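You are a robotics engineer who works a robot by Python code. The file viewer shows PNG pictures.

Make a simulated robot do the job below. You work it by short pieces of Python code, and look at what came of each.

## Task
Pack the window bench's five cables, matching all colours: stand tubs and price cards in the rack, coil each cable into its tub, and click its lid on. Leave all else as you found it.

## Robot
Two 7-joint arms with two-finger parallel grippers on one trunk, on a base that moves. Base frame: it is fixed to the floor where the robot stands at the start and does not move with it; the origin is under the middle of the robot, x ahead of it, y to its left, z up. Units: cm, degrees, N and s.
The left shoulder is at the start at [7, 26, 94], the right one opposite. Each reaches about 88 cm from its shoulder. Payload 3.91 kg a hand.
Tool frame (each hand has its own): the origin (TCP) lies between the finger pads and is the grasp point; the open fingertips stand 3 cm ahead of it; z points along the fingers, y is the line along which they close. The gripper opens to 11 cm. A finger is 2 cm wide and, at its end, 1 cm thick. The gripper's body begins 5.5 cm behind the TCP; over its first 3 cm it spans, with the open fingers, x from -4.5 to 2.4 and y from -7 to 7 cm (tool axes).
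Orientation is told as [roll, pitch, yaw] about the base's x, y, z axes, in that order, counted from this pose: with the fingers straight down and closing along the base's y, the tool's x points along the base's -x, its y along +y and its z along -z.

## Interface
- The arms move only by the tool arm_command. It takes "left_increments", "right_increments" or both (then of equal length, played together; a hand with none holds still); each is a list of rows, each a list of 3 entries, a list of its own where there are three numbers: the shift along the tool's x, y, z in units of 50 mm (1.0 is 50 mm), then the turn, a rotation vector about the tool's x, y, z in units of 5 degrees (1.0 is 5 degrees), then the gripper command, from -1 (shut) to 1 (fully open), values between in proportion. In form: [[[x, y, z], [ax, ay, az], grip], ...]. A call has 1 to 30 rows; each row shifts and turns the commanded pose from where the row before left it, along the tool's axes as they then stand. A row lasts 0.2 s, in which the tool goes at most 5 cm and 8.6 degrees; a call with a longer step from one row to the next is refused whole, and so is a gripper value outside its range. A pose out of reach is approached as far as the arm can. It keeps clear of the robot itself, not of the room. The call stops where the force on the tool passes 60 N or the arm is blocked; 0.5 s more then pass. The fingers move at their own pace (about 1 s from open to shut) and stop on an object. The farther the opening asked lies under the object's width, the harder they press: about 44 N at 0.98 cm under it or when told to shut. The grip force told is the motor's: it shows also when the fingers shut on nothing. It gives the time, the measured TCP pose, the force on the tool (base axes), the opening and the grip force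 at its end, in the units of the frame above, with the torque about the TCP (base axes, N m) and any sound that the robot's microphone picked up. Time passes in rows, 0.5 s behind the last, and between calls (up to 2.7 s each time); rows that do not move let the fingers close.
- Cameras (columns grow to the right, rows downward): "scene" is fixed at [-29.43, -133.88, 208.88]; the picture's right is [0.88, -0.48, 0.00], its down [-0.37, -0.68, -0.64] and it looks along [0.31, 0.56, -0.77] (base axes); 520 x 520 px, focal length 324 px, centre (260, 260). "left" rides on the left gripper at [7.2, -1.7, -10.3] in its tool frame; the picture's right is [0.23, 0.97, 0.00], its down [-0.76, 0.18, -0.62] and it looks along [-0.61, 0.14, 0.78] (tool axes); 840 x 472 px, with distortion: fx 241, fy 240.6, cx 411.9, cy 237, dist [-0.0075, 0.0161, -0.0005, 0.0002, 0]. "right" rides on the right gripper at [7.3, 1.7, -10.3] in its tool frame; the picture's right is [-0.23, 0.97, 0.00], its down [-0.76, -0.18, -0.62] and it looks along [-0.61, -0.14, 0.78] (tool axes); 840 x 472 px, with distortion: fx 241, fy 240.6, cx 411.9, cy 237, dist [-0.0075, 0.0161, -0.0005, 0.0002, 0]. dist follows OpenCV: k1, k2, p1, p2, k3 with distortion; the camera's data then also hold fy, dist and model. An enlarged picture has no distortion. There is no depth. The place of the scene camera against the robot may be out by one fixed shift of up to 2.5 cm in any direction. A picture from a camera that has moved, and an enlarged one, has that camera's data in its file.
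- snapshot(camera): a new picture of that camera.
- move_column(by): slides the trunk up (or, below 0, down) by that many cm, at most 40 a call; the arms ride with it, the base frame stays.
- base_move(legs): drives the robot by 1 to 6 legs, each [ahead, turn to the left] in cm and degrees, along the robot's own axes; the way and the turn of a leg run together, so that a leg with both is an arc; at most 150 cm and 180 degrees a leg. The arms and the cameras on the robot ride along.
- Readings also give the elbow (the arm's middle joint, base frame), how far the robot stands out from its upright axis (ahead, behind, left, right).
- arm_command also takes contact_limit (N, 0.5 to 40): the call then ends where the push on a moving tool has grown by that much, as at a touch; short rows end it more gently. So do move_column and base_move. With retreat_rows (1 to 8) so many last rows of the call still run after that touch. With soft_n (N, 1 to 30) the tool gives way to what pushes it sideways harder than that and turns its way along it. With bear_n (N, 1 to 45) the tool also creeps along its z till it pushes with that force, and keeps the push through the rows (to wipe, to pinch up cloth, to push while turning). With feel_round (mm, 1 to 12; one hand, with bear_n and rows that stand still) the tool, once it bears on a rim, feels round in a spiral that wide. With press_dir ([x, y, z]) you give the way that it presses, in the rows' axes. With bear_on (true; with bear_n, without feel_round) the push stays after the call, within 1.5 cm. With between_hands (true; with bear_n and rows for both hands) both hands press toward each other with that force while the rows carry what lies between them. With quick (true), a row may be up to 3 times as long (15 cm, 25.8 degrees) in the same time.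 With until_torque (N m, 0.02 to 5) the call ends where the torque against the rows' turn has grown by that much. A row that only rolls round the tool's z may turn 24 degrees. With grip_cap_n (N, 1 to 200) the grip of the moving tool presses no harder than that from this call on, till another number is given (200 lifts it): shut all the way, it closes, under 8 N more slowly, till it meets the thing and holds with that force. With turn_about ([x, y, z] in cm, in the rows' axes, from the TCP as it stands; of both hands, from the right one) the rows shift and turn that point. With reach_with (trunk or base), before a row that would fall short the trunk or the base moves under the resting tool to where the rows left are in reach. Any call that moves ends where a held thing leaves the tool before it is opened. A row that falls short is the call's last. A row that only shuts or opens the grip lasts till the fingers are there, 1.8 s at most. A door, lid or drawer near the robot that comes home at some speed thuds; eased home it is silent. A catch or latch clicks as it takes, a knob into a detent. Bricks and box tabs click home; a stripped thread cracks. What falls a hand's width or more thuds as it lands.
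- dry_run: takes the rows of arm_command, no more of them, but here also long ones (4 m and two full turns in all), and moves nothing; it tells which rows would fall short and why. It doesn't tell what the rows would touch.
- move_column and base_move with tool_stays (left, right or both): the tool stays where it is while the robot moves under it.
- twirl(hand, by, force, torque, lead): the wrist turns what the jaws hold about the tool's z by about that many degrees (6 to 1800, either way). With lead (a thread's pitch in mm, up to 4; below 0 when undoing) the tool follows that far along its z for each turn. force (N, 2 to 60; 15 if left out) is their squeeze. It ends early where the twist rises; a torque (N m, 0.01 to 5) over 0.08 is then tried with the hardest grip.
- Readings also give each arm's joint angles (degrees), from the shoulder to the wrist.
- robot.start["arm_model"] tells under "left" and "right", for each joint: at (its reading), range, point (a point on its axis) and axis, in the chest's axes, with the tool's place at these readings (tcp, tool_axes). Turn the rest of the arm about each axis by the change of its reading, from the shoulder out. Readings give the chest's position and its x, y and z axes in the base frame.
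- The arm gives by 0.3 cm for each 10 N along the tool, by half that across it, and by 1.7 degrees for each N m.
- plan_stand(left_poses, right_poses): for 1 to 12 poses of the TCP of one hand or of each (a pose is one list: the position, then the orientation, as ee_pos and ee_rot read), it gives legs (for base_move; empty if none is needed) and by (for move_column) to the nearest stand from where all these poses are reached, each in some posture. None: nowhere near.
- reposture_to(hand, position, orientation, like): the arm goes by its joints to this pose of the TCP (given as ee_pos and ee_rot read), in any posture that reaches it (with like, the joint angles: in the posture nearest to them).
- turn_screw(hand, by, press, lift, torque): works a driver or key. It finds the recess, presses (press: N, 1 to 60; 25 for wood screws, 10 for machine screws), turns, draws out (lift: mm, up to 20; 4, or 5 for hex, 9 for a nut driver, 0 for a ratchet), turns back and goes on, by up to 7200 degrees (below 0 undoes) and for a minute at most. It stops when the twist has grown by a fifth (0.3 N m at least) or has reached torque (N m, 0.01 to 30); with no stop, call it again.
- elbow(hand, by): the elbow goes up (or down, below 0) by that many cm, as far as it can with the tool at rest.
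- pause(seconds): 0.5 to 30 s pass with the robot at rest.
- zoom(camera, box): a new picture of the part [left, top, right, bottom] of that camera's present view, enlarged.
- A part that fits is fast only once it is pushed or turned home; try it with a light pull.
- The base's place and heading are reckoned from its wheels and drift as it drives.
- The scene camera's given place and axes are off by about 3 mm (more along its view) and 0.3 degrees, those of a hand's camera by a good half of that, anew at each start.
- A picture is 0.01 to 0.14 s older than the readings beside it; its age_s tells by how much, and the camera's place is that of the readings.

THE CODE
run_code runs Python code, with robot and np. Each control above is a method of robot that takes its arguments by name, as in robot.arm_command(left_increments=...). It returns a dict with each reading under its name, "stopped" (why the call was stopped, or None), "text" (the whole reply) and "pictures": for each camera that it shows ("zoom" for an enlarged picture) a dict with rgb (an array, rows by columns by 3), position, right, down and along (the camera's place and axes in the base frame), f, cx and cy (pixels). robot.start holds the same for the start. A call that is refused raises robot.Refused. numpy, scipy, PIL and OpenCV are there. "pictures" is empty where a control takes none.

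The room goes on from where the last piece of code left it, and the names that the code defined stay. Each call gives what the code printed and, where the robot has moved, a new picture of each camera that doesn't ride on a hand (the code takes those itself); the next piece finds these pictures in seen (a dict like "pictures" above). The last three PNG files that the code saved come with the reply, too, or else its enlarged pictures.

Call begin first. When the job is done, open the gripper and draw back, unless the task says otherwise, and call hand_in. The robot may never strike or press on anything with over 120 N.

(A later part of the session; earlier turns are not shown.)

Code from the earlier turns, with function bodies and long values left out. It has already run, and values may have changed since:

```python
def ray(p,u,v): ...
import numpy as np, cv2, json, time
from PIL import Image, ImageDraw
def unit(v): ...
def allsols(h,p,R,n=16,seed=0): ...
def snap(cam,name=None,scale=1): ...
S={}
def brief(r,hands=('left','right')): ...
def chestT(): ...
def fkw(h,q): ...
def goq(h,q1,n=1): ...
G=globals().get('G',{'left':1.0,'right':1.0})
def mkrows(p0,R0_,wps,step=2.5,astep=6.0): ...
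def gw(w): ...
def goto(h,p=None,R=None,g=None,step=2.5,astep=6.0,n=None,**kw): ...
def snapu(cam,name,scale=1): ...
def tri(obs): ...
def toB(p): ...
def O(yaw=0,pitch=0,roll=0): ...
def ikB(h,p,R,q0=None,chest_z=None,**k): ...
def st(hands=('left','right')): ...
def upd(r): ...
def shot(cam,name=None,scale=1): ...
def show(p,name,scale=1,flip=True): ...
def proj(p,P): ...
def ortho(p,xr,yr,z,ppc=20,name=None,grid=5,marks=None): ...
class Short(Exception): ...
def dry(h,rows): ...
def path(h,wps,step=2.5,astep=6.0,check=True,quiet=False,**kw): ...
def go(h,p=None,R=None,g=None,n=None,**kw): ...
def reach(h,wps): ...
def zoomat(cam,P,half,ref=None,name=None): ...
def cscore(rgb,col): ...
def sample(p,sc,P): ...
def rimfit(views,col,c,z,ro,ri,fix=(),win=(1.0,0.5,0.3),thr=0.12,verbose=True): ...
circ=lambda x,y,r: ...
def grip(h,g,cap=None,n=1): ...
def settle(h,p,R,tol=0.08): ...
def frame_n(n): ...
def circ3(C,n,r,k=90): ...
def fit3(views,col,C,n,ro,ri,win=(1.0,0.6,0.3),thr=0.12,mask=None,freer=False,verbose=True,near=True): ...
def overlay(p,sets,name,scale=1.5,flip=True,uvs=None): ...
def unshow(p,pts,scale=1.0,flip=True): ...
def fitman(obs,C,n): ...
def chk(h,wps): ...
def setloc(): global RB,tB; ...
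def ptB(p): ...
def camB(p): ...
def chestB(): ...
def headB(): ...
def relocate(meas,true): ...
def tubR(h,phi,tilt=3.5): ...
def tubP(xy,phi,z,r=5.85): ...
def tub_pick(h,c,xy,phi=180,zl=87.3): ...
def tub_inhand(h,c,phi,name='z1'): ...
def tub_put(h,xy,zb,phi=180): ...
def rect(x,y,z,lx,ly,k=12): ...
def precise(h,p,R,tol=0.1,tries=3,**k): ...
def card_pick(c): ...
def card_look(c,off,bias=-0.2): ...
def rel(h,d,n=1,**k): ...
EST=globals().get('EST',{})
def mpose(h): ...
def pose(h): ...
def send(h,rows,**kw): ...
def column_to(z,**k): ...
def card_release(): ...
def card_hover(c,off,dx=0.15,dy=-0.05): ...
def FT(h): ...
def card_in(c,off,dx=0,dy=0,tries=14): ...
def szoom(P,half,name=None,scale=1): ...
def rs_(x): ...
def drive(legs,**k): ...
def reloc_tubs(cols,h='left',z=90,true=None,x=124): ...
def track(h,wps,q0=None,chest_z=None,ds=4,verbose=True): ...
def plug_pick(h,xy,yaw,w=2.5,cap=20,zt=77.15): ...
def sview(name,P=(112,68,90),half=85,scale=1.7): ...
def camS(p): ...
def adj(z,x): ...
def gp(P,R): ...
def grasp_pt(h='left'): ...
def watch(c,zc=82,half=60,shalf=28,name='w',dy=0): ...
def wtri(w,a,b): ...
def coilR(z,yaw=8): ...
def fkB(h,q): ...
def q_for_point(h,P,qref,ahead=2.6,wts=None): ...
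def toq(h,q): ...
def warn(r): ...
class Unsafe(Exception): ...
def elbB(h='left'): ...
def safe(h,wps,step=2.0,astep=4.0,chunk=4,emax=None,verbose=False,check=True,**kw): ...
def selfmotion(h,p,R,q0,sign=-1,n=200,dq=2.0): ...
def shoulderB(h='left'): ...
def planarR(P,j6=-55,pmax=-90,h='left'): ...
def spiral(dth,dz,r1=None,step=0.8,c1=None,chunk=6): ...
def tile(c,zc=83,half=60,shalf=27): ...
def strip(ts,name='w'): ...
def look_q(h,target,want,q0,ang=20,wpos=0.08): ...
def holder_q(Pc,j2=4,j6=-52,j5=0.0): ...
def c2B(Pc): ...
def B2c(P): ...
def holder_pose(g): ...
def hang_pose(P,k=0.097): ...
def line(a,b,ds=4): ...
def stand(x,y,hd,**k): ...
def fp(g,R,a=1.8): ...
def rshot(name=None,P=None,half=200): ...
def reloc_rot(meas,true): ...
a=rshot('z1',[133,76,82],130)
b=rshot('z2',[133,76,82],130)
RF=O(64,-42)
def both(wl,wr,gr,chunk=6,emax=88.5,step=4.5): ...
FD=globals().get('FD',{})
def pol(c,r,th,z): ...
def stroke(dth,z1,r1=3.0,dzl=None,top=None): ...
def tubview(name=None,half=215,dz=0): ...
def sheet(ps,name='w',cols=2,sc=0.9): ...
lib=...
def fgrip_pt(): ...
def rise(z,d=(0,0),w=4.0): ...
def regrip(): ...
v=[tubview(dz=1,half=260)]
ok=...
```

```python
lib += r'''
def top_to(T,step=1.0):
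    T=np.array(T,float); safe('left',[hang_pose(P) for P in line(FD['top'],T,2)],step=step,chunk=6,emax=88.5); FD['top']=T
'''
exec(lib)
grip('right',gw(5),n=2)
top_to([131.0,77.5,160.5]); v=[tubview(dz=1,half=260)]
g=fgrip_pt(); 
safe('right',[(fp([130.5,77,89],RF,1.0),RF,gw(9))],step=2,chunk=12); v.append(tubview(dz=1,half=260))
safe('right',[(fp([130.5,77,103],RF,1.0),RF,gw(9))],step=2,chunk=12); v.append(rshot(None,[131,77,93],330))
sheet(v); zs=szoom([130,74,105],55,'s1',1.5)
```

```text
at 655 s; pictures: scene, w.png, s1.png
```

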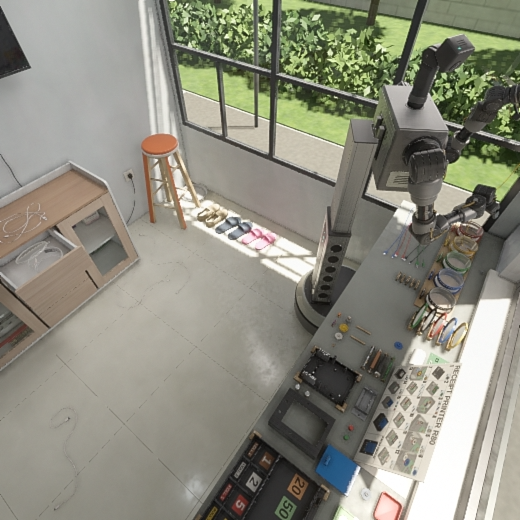

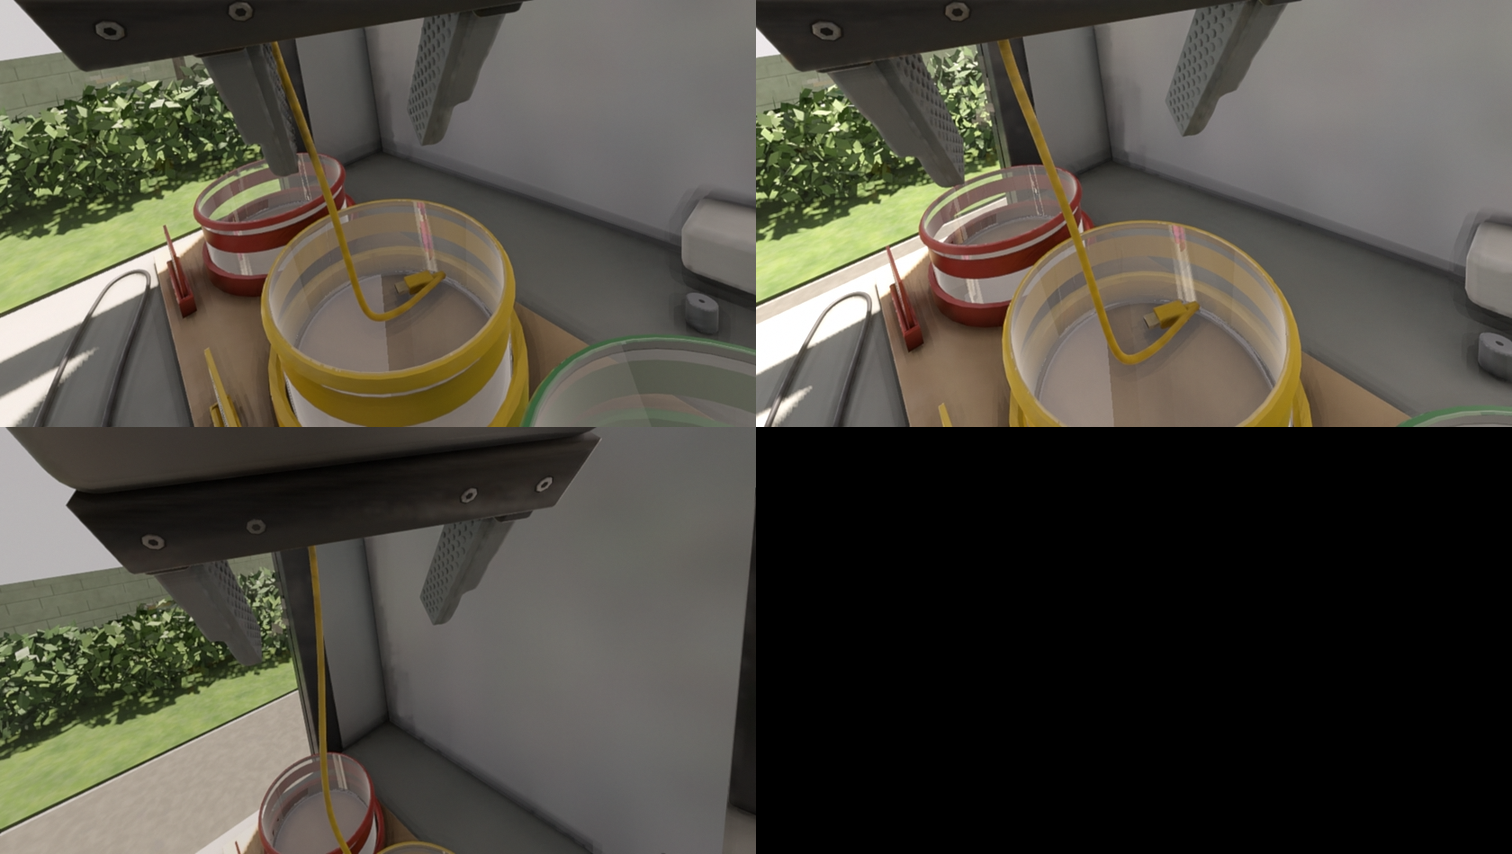

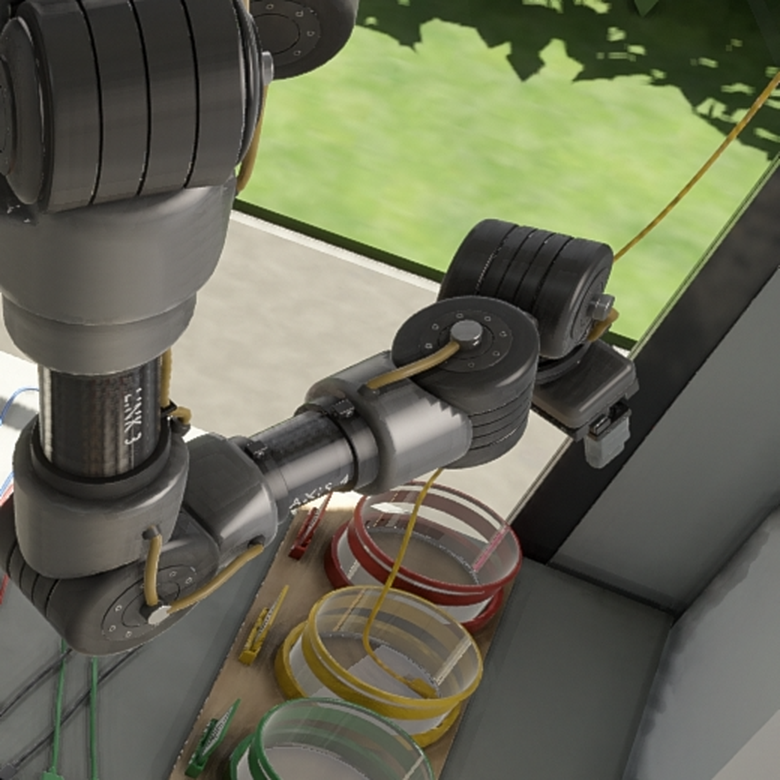

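```python
lib += r'''
def circle_top(dth,dz,r1=None,step=0.9):
    c=FD['c']; T=FD['top']; r0=np.hypot(*(T[:2]-c)); th0=np.degrees(np.arctan2(T[1]-c[1],T[0]-c[0])); r1=r0 if r1 is None else r1
    n=max(1,int(np.ceil(np.linalg.norm([dz,np.radians(dth)*max(r0,r1),r1-r0])/step)))
    P=[pol(c,r0+(r1-r0)*s,th0+dth*s,T[2]-dz*s) for s in np.linspace(0,1,n+1)[1:]]
    safe('left',[hang_pose(p) for p in P],step=4,astep=8,chunk=8,emax=88.5); FD['top']=P[-1]
    print('top th',round((th0+dth)%360),'r',round(r1,1),'z',round(P[-1][2],1),'elb',elbB().round(0))
def tv(half=150,z=82): return rshot(None,np.r_[FD['c'],z],half)
'''
exec(lib)
RW=O(70,-15)
safe('right',[(fp([126,66,100],RF,1.0),RF,1),([128,63,95],RW,1)],step=2.5,astep=6,chunk=12)
v=[tv()]
top_to([130,70,160.5]); v.append(tv())
circle_top(60,3,r1=8); v.append(tv())
circle_top(60,4,r1=8); v.append(tv())
sheet(v)
```

```text
top th 312 r 8 z 157.5 elb [105.  84. 122.]
top th 12 r 8 z 153.5 elb [103.  86. 121.]
at 669 s; pictures: scene, w.png
```

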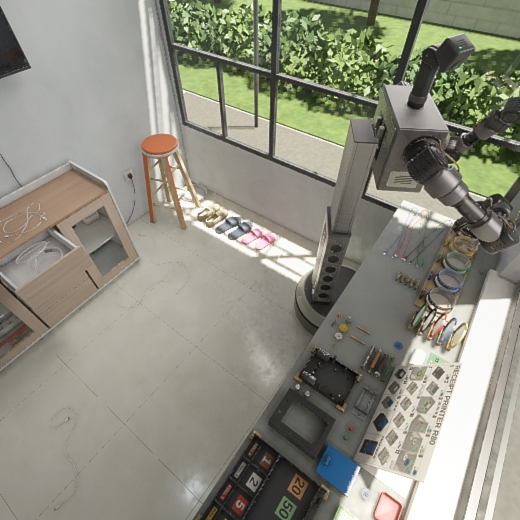

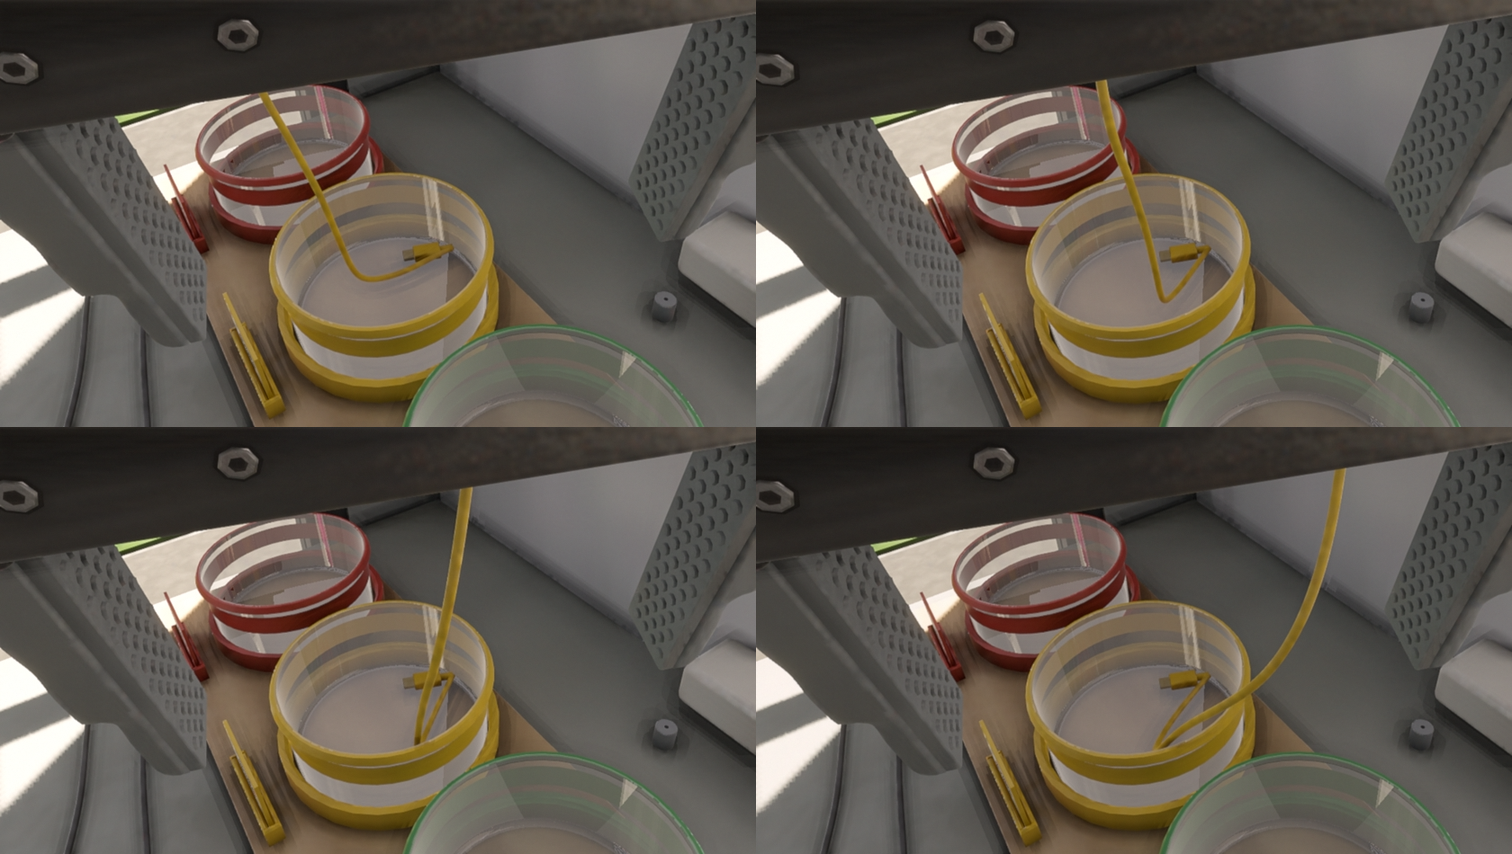

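```python
st(); zs=szoom([134,70,90],50,'s1',1.6); pa=shot('right','r',1.5)
```

```text
left B [135.93  78.41 152.75] rpy [179.8 -73.2 179.6] F [0.7 0.2 0.2] T [-0.01  0.02 -0.01] w 1.4 gf 16.8 q [ 50  -4 -27 114  -7 -52  25] elb [103.  87. 121.]
right B [128.04  62.92  95.04] rpy [  0.1 -15.   70. ] F [ 0.6  0.8 -0.7] T [0.02 0.   0.02] w 10.99 gf 0.1 q [ 56  24 -84  97 -69 -38 112] elb [133.  34. 123.]
t 668.9 chest [ 82.1   47.98 142.56] stopped None {}
at 669 s; pictures: s1.png, r.png
```

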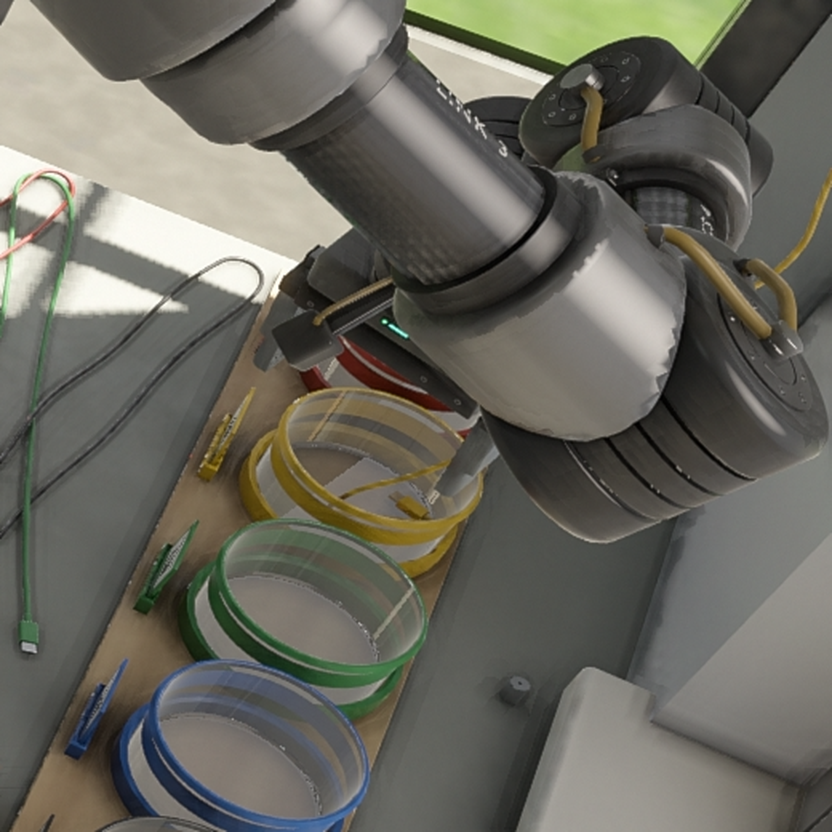

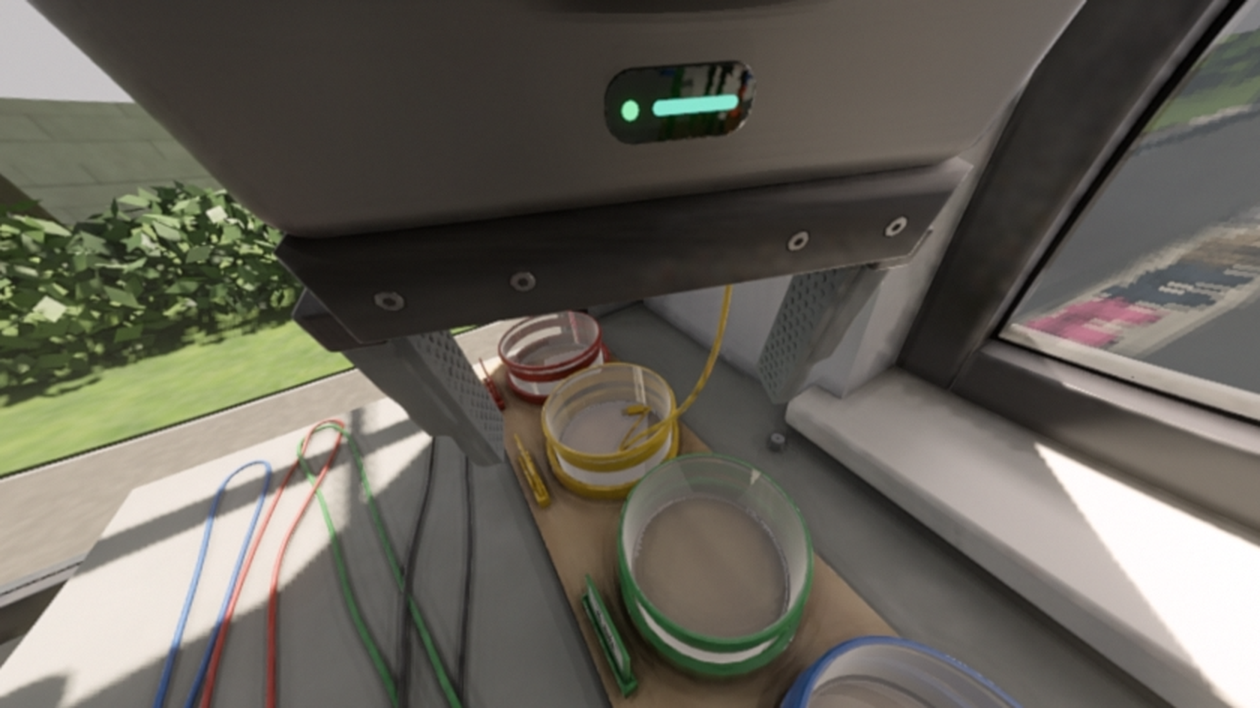

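```python
lib=lib.replace("if h=='left' and e[1]>emax:","if h=='right' and e[0]>134: raise Unsafe('right elbow at %s'%e)\n        if h=='left' and e[1]>emax:")
exec(lib)
r=upd(robot.elbow(hand='right',by=-14)); EST.clear(); warn(r); st('right')
v=[]
circle_top(70,0,r1=6); v.append(tv())
circle_top(70,1.5,r1=7); v.append(tv())
circle_top(60,3,r1=7); v.append(tv())
circle_top(60,4,r1=7); v.append(tv())
sheet(v)
```

```text
right B [127.85  62.86  95.06] rpy [  0.4 -15.3  69.8] F [-0.2  0.3  0.4] T [-0.03 -0.03  0.01] w 10.99 gf 0.1 q [ 45  21 -63  95 -82 -46 105] elb [129.  34. 118.]
t 670.0 chest [ 82.12  48.08 142.28] stopped None {}
top th 82 r 6 z 153.5 elb [ 99.  88. 117.]
top th 152 r 7 z 152.0 elb [ 95.  87. 113.]
top th 212 r 7 z 149.0 elb [ 95.  85. 112.]
top th 272 r 7 z 145.0 elb [ 97.  85. 113.]
at 685 s; pictures: scene, w.png
```

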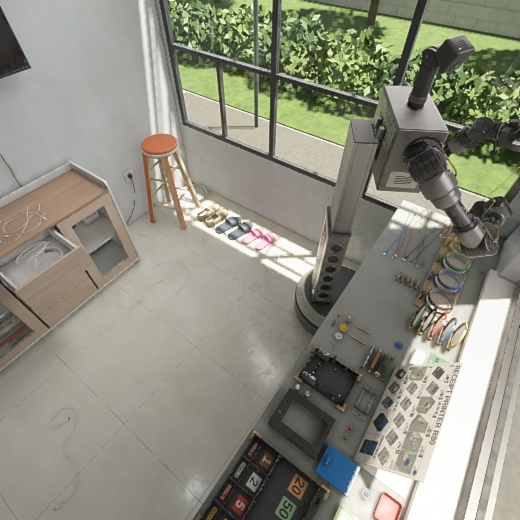

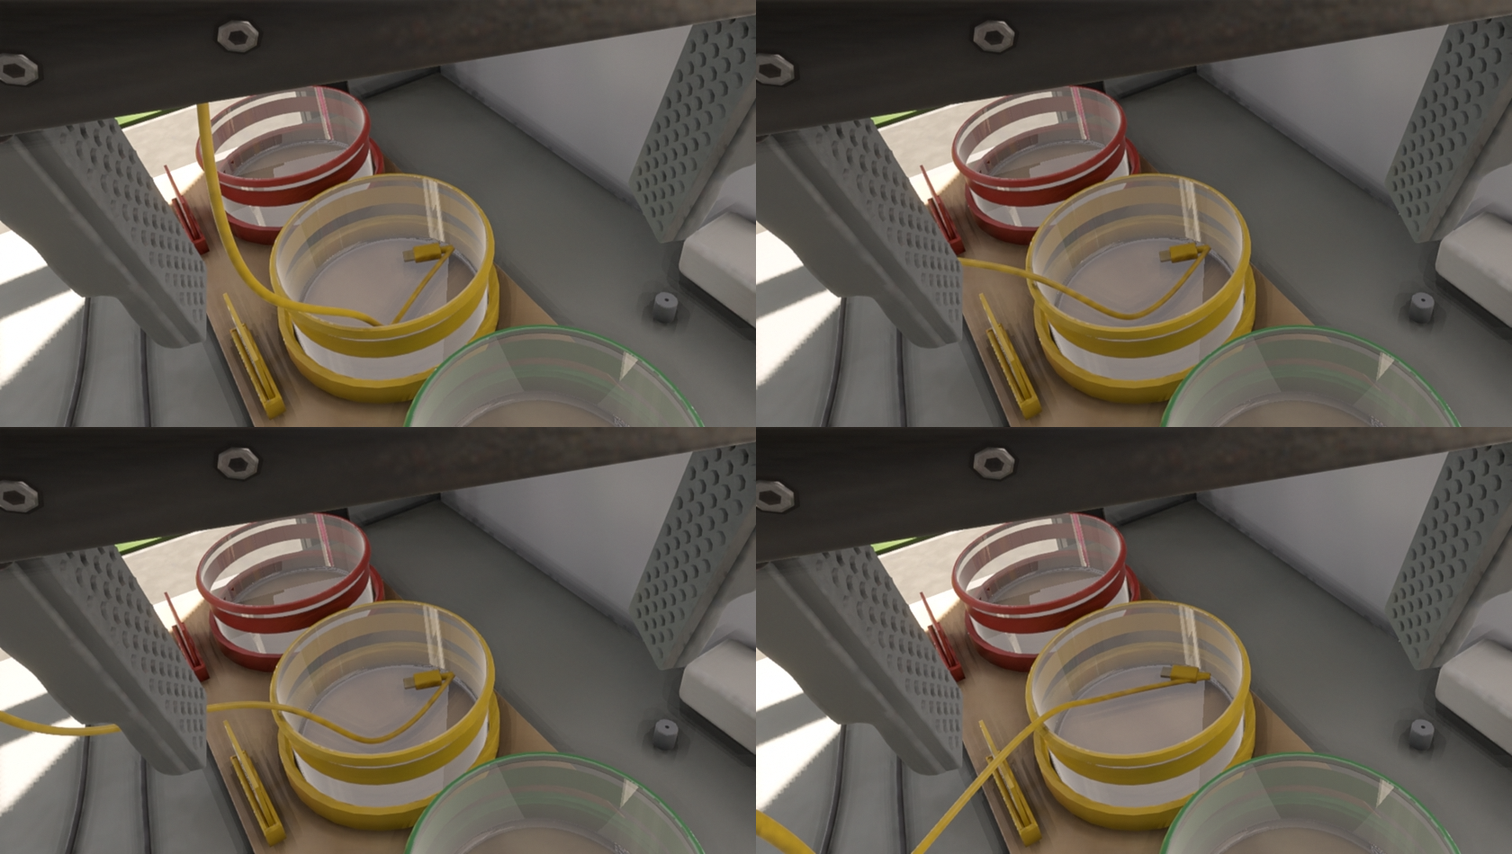

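```python
top_to([132,76.7,158],step=1.5); top_to([132,76.7,171],step=1.5)
upd(robot.pause(seconds=3))
v=[tv()]
RF=O(64,-50); FD['R']=RF
safe('right',[(fp([127,66,100],RF),RF,1),(fp([128,69,106],RF),RF,1)],step=2.5,astep=6,chunk=4,verbose=True)
a=rshot(None,[132,77,101],200); v.append(a)
safe('right',[(fp([132.5,67,106],RF),RF,1)],step=2.5,astep=6,chunk=4)
b=rshot(None,[132,77,101],200); v.append(b)
sheet(v)
```

```text
Traceback (most recent call last):
  File "code114", line 2, in <module>
    top_to([132,76.7,158],step=1.5); top_to([132,76.7,171],step=1.5)
                                     ~~~~~~^^^^^^^^^^^^^^^^^^^^^^^^^
Unsafe: elbow at [104.4  88.9 123.7] q [56.2, -1.0, -25.6, 125.6, -7.3, -52.3, 33.3]
at 692 s; pictures: scene
```

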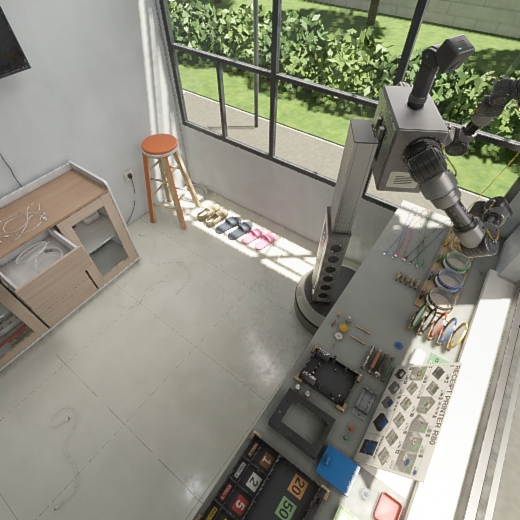

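```python
lib += r'''
def tuck(h='left',by=-4):
    e0=elbB(h); EST.pop(h,None); r=upd(robot.elbow(hand=h,by=by)); warn(r); print('  tuck',h,e0.round(1),'->',elbB(h).round(1),np.round(S[h+'_joint angles']).astype(int))
def cur_top():
    p,R=pose('left'); x=R[:,0]; tilt=np.degrees(np.arccos(-x[2])); d=x[:2]/max(np.linalg.norm(x[:2]),1e-6)
    return grasp_pt()+np.r_[0.097*tilt*d,0]
'''
exec(lib)
tuck(); FD['top']=cur_top(); print(FD['top'])
top_to([132,76.7,171],step=1.5); st('left')
upd(robot.pause(seconds=3))
v=[tv()]
RF=O(64,-50); FD['R']=RF
safe('right',[(fp([127,66,100],RF),RF,1),(fp([128,69,106],RF),RF,1)],step=2.5,astep=6,chunk=4,verbose=True)
a=rshot(None,[132,77,101],200); v.append(a)
safe('right',[(fp([132.5,67,106],RF),RF,1)],step=2.5,astep=6,chunk=4)
b=rshot(None,[132,77,101],200); v.append(b)
sheet(v)
```

```text
tuck left [104.4  88.9 123.7] -> [105.8  82.8 122.2] [ 52 -11 -15 126 -19 -52  29]
[132.22  76.66 163.59]
left B [126.72  77.09 169.44] rpy [-179.9  -53.4  175. ] F [0.1 0.3 0.7] T [-0.07  0.02 -0.03] w 1.4 gf 17.2 q [ 63 -10 -16 120 -15 -52  32] elb [108.  86. 128.]
t 696.4 chest [ 82.04  47.95 142.67] stopped None {}
    [126.9  64.   99.1] q [ 34  31 -62 113 -45 -57  82] elb [127.  25. 115.]
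    [127.1  66.9 105.2] q [ 32  31 -62 119 -26 -60  69] elb [126.  24. 114.]
    [127.4  67.8 107.2] q [ 35  29 -60 120 -34 -62  76] elb [127.  26. 115.]
at 708 s; pictures: scene, w.png
```

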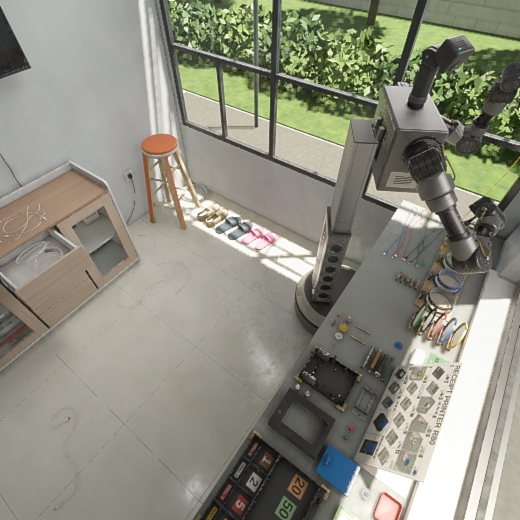

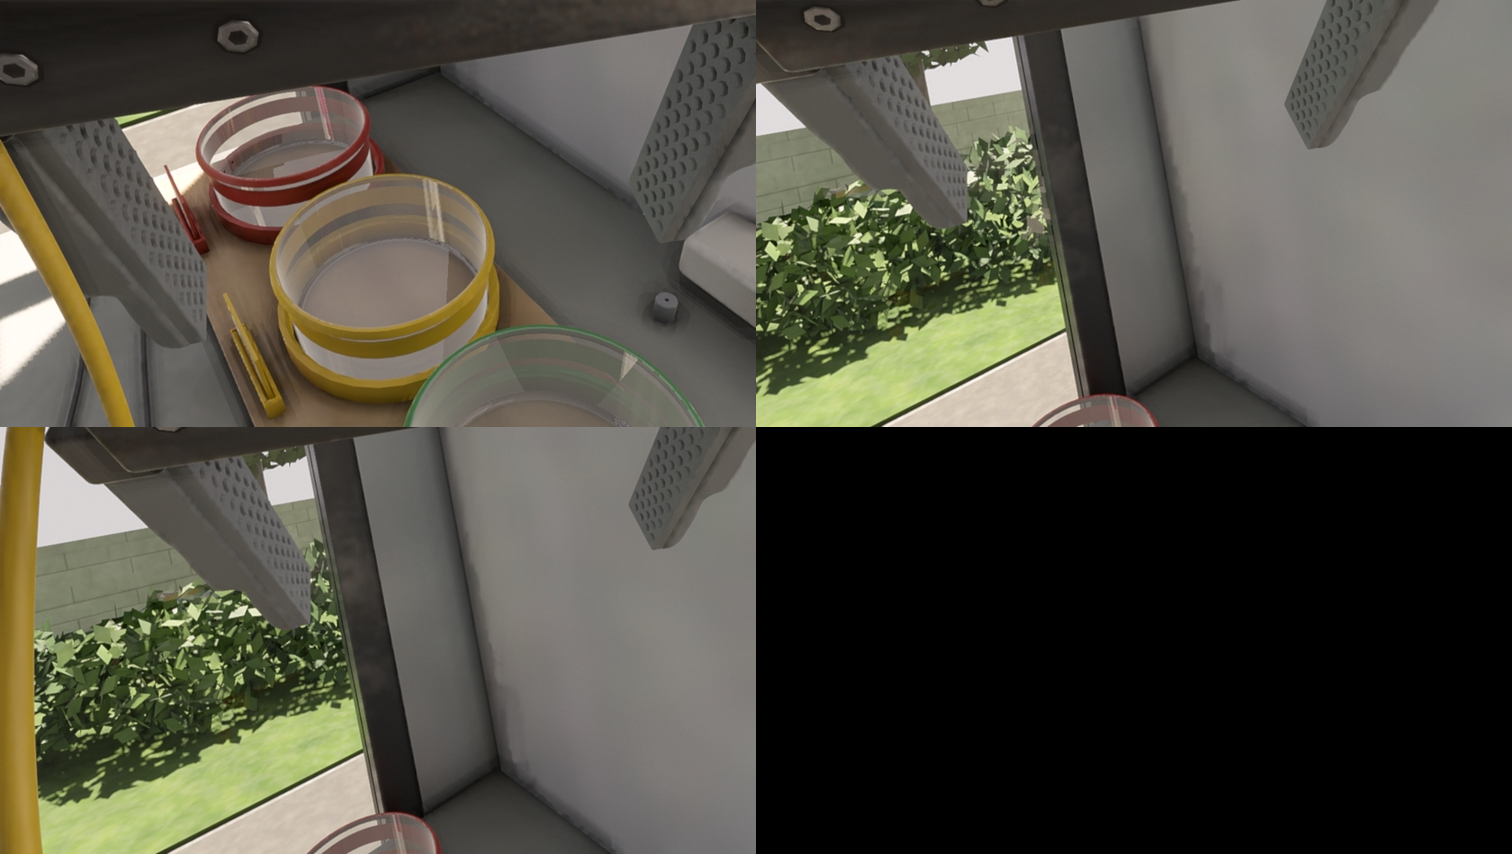

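```python
st(); zs=szoom([128,68,100],70,'s1',1.6); pa=shot('right','r',1.5)
```

```text
left B [126.72  77.09 169.44] rpy [-179.9  -53.4  175. ] F [-0.4  0.1  0.7] T [0.05 0.03 0.01] w 1.4 gf 17.3 q [ 63 -10 -16 120 -15 -52  32] elb [108.  86. 128.]
right B [131.92  65.83 107.2 ] rpy [  0. -50.  64.] F [ 0.5 -0.   0.8] T [-0.04 -0.01 -0.02] w 10.99 gf 0.0 q [ 37  35 -58 118 -37 -54  79] elb [129.  24. 117.]
t 707.3 chest [ 82.05  48.1  142.23] stopped None {}
at 710 s; pictures: s1.png, r.png
```

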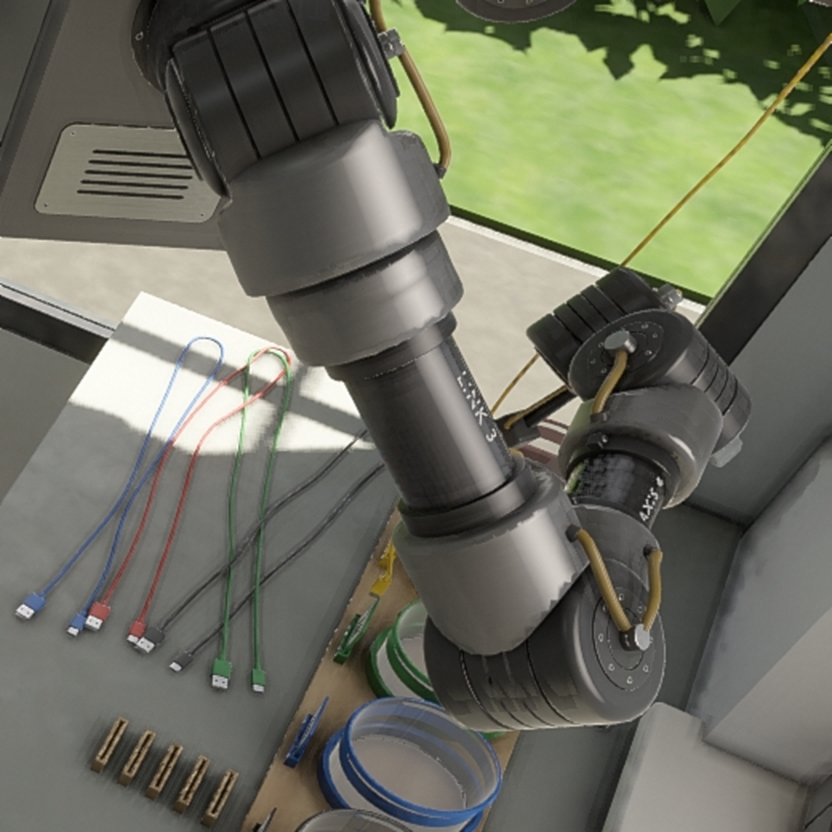

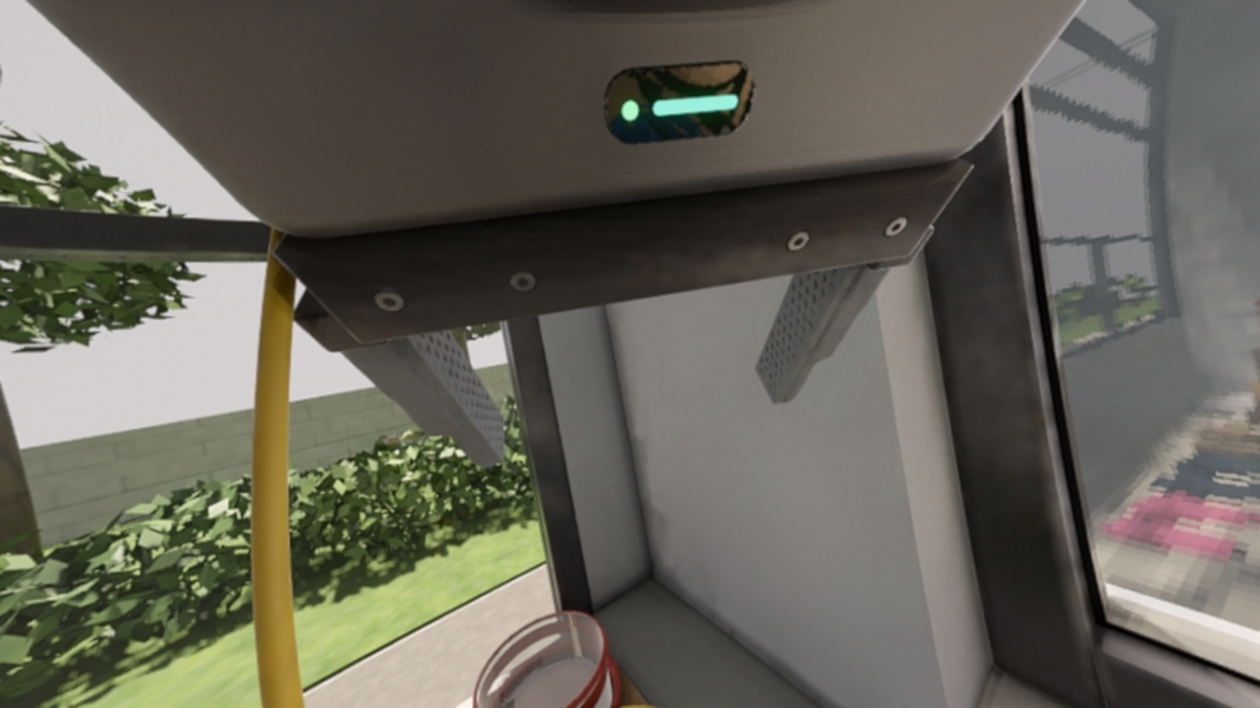

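```python
top_to([132,76.7,179],step=1.5)
grip('right',gw(3),n=3)
safe('right',[(fp([135,62,106],RF),RF),(fp([131,58,106],RF),RF)],step=1.5,astep=6,chunk=4)
upd(robot.pause(seconds=8))
tuck('right',-10)
pa=shot('right','r',1.5); zs=szoom([128,68,100],70,'s1',1.3); st()
```

```text
tuck right [127.2  13.6 119.2] -> [117.   19.5 109.2] [  9  27 -15 129 -66 -53  71]
left B [126.48  76.94 177.3 ] rpy [179.9 -49.7 176.1] F [-0.2 -0.4  0. ] T [-0.    0.04 -0.02] w 1.4 gf 16.7 q [ 74  -8 -17 113 -11 -52  34] elb [110.  88. 135.]
right B [130.36  56.93 107.03] rpy [ -0.2 -49.9  64.4] F [-0.3  0.4 -0.4] T [-0.04  0.01  0.02] w 2.99 gf 0.1 q [  9  27 -15 129 -66 -53  71] elb [117.  20. 109.]
t 731.8 chest [ 82.07  48.06 142.47] stopped None {}
at 732 s; pictures: scene, r.png, s1.png
```

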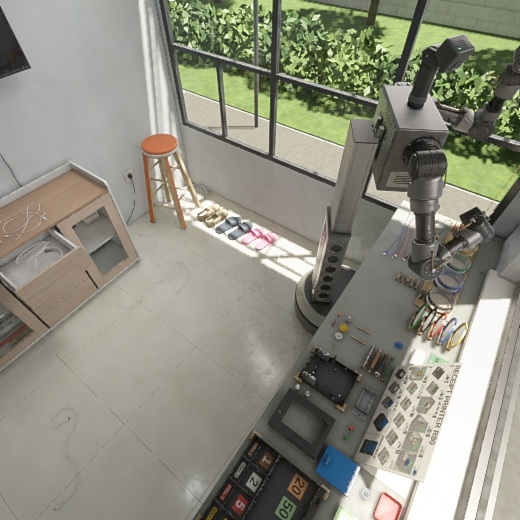

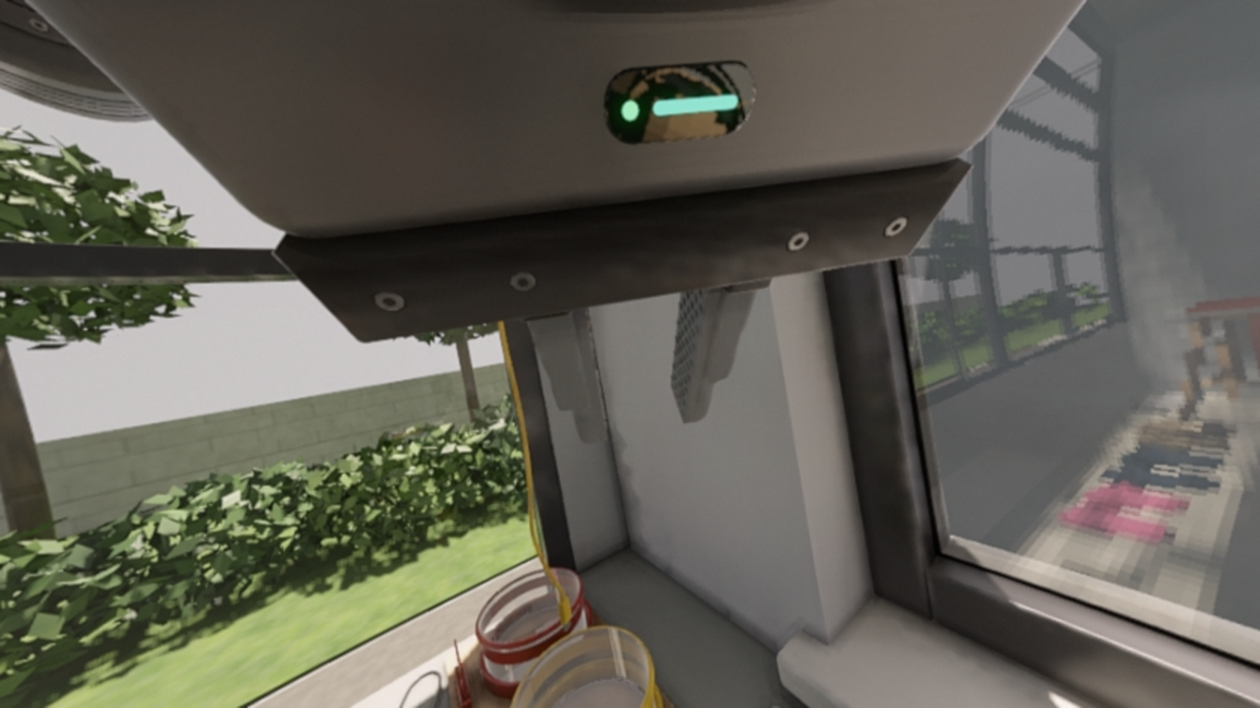

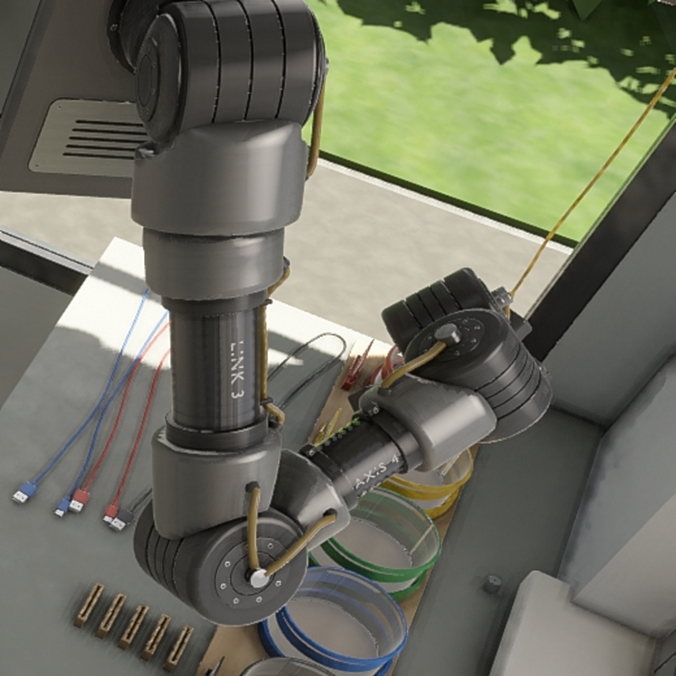

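```python
lib += r'''
def strand_pts(p,col,thr=0.55):
    """centre of the coloured strand in each picture row (largest thin run)"""
    sc=cscore(p['rgb'],col); return sc
'''
top_to([134.5,76.7,171],step=1.0)
upd(robot.pause(seconds=4))
RF=O(58,-55); FD['R']=RF
safe('right',[(fp([127,69,103],RF),RF,gw(8))],step=2.5,astep=6,chunk=4,verbose=True)
a=rshot(None,[134,77,99],200)
safe('right',[(fp([132.5,66,103],RF),RF)],step=2.5,astep=6,chunk=4)
b=rshot(None,[134,77,99],200)
sheet([a,b],sc=1.0)
```

```text
[127.   65.6 104.6] q [ -2   4 -19 121 -20 -62  15] elb [103.  28. 105.]
    [126.2  67.7 104. ] q [ -3   0 -23 118  -6 -60   1] elb [101.  31. 104.]
at 743 s; pictures: scene, w.png
```

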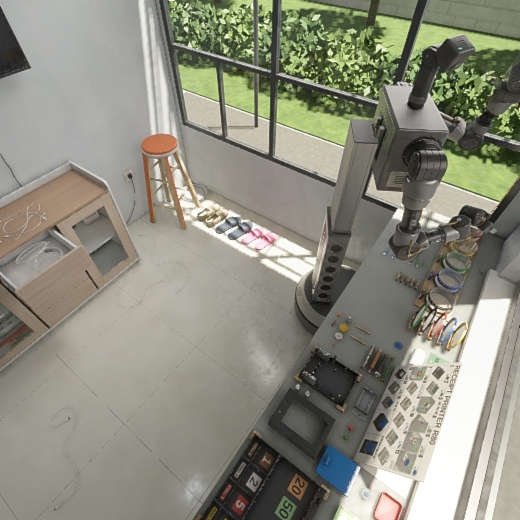

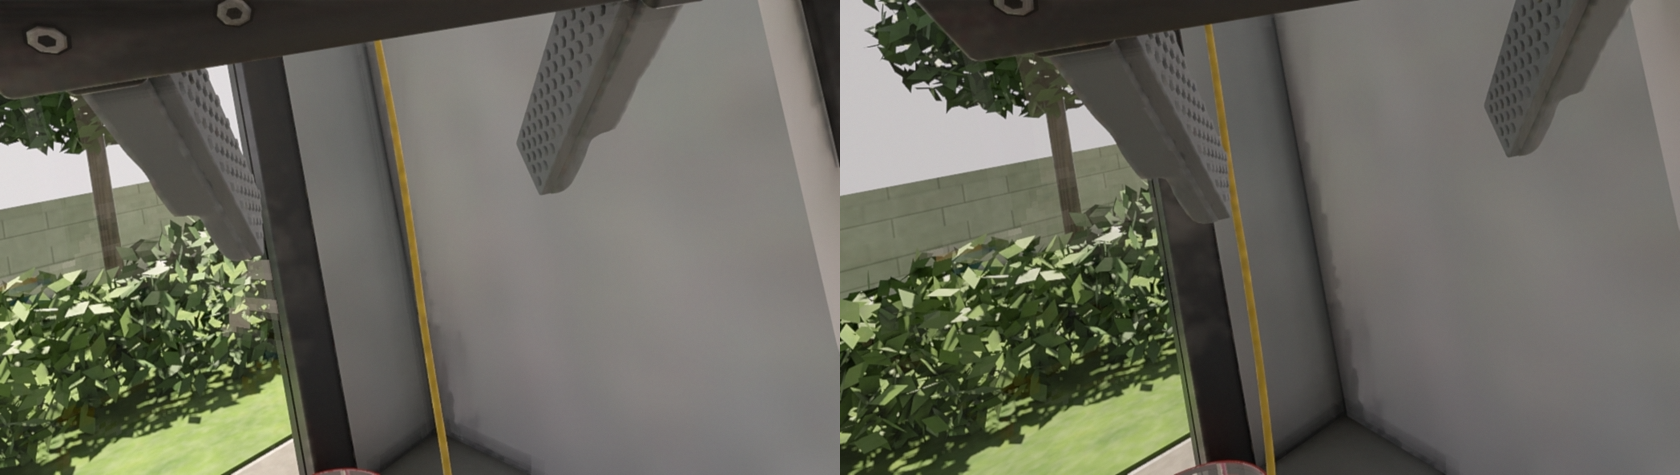

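```python
lib += r'''
def line_tri(obs,z):
    A=[];b=[]
    for p,pts in obs:
        (o,d1),(o,d2)=[ray(p,*uv) for uv in unshow(p,pts)]; n=unit(np.cross(d1,d2)); A.append(n[:2]); b.append(n@o-n[2]*z)
    return np.r_[np.linalg.lstsq(np.array(A),np.array(b),rcond=None)[0],z]
'''
exec(lib)
gpt=line_tri([(a,[(385,80),(415,260)]),(b,[(1214-840,60),(1243-840,260)])],103); print(gpt)
dF=unit(np.r_[RF[:2,2],0])
safe('right',[(fp(gpt-5*dF,RF),RF),(fp(gpt,RF,1.0),RF)],step=1.5,chunk=10)
print(regrip())
def sv(half=30,z=84): return szoom(np.r_[FD['c'],z],half)
def sheet2(ps,name='w',cols=4,size=400):
    rows=(len(ps)+cols-1)//cols; I=Image.new('RGB',(size*cols,size*rows))
    for i,p in enumerate(ps): I.paste(Image.fromarray(p['rgb']).resize((size,size),Image.LANCZOS),(size*(i%cols),size*(i//cols)))
    I.save(name+'.png')
v=[sv()]; FD['rtop']=2.0
stroke(-20,101.3,r1=3.3); v.append(sv())
stroke(70,98,r1=4.0); v.append(sv())
stroke(60,94,r1=4.0); v.append(sv())
sheet2(v); rshot('r')
```

```text
[133.17  76.48 103.  ]
w 0.25
True
stroke to th 330 top [133.8  75.7 169.2] qL [ 63  -7 -21 119 -12 -52  33] elb [108.  86. 128.] F [-0.1  0.6 -1.4]
stroke to th 40 top [133.6  77.9 165.9] qL [ 58  -6 -21 121 -10 -52  30] elb [106.  87. 125.] F [1.  0.6 0.4]
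stroke to th 100 top [131.8  78.6 161.8] qL [ 52  -3 -21 127 -10 -52  29] elb [104.  87. 121.] F [-0.4  0.1 -0.3]
at 757 s; pictures: scene, w.png, r.png
```

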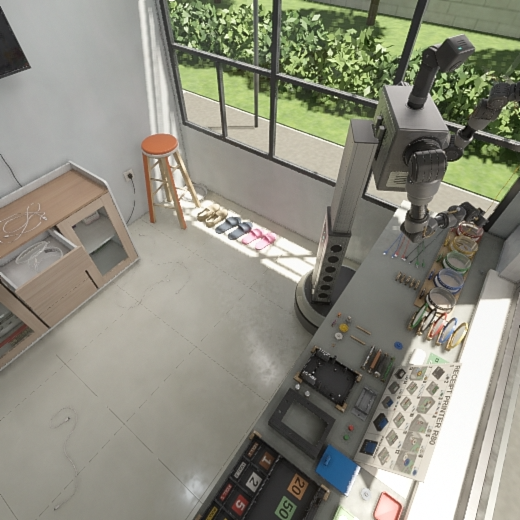

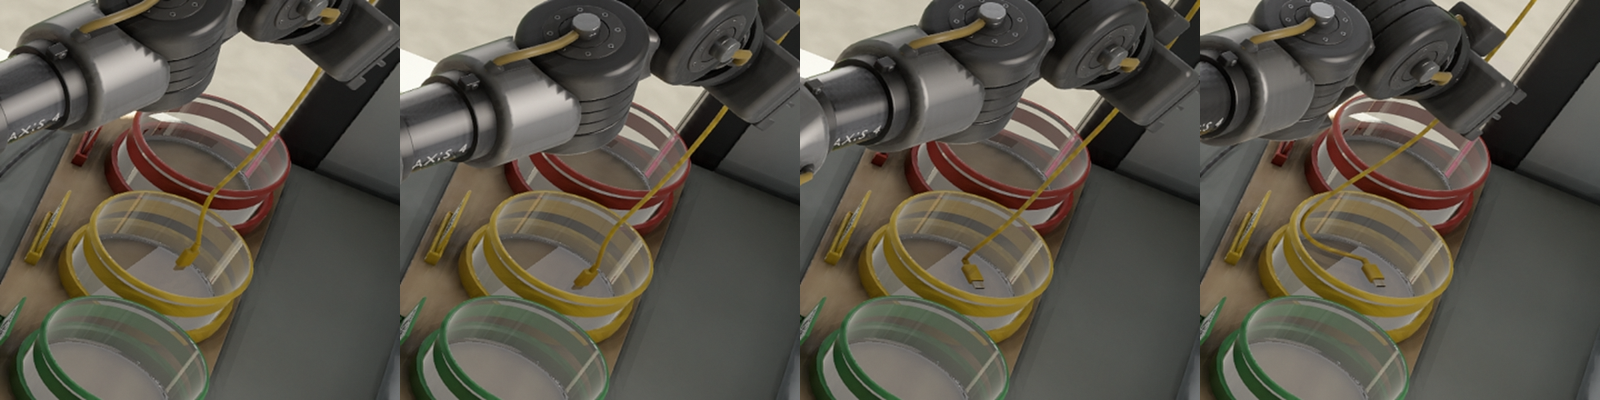

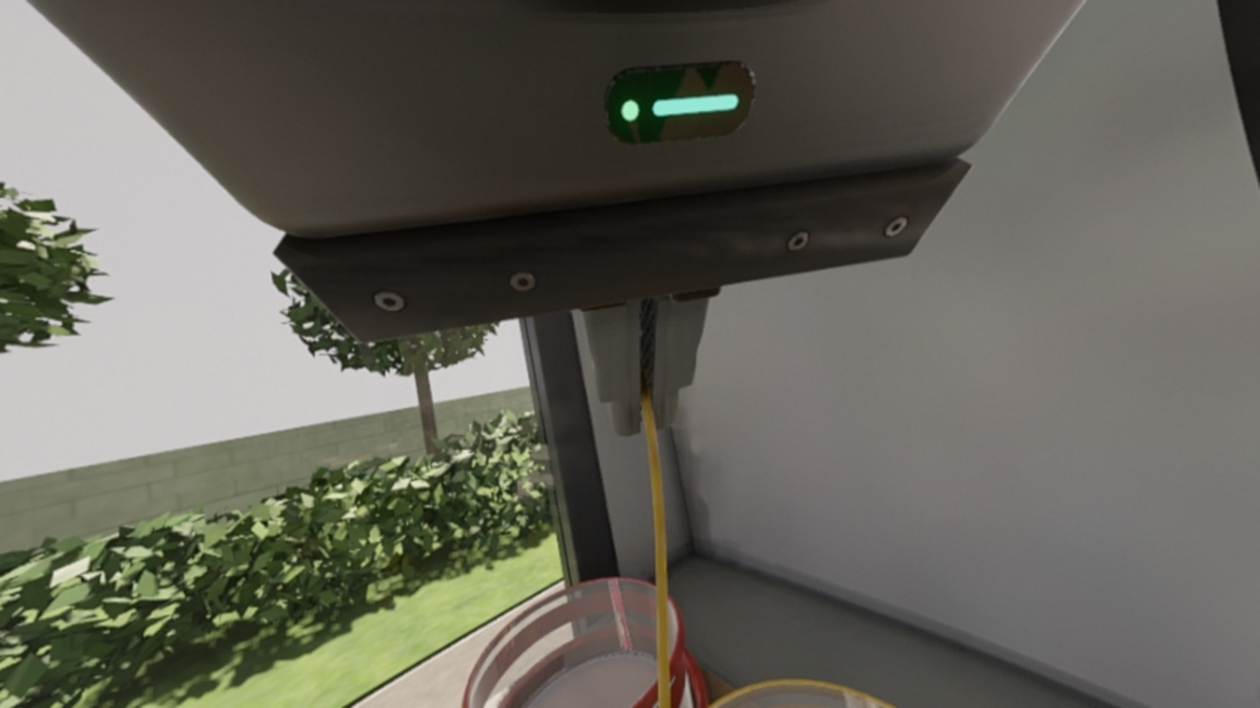

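```python
v=[];u=[]
for dth,z1 in ((60,91),(50,88),(50,85),(50,83.5)):
    stroke(dth,z1,r1=3.3); v.append(sv()); u.append(tubview(half=260,dz=1))
sheet2(v,'w1'); sheet(u,'w2')
```

```text
stroke to th 159 top [130.2  77.4 158.8] qL [ 46  -3 -23 131 -10 -52  28] elb [101.  86. 119.] F [ 0.9 -0.8 -0.3]
stroke to th 209 top [130.4  75.7 155.9] qL [ 44  -2 -25 132 -11 -52  30] elb [101.  86. 117.] F [-0.5 -0.1  1. ]
stroke to th 260 top [131.7  74.7 152.8] qL [ 41  -3 -26 130 -11 -52  29] elb [100.  85. 116.] F [-0.1  0.8  0.7]
stroke to th 309 top [133.4  75.1 151.3] qL [ 41  -3 -27 128 -11 -52  27] elb [100.  85. 116.] F [-0.2 -0.8 -0.6]
at 764 s; pictures: scene, w1.png, w2.png
```

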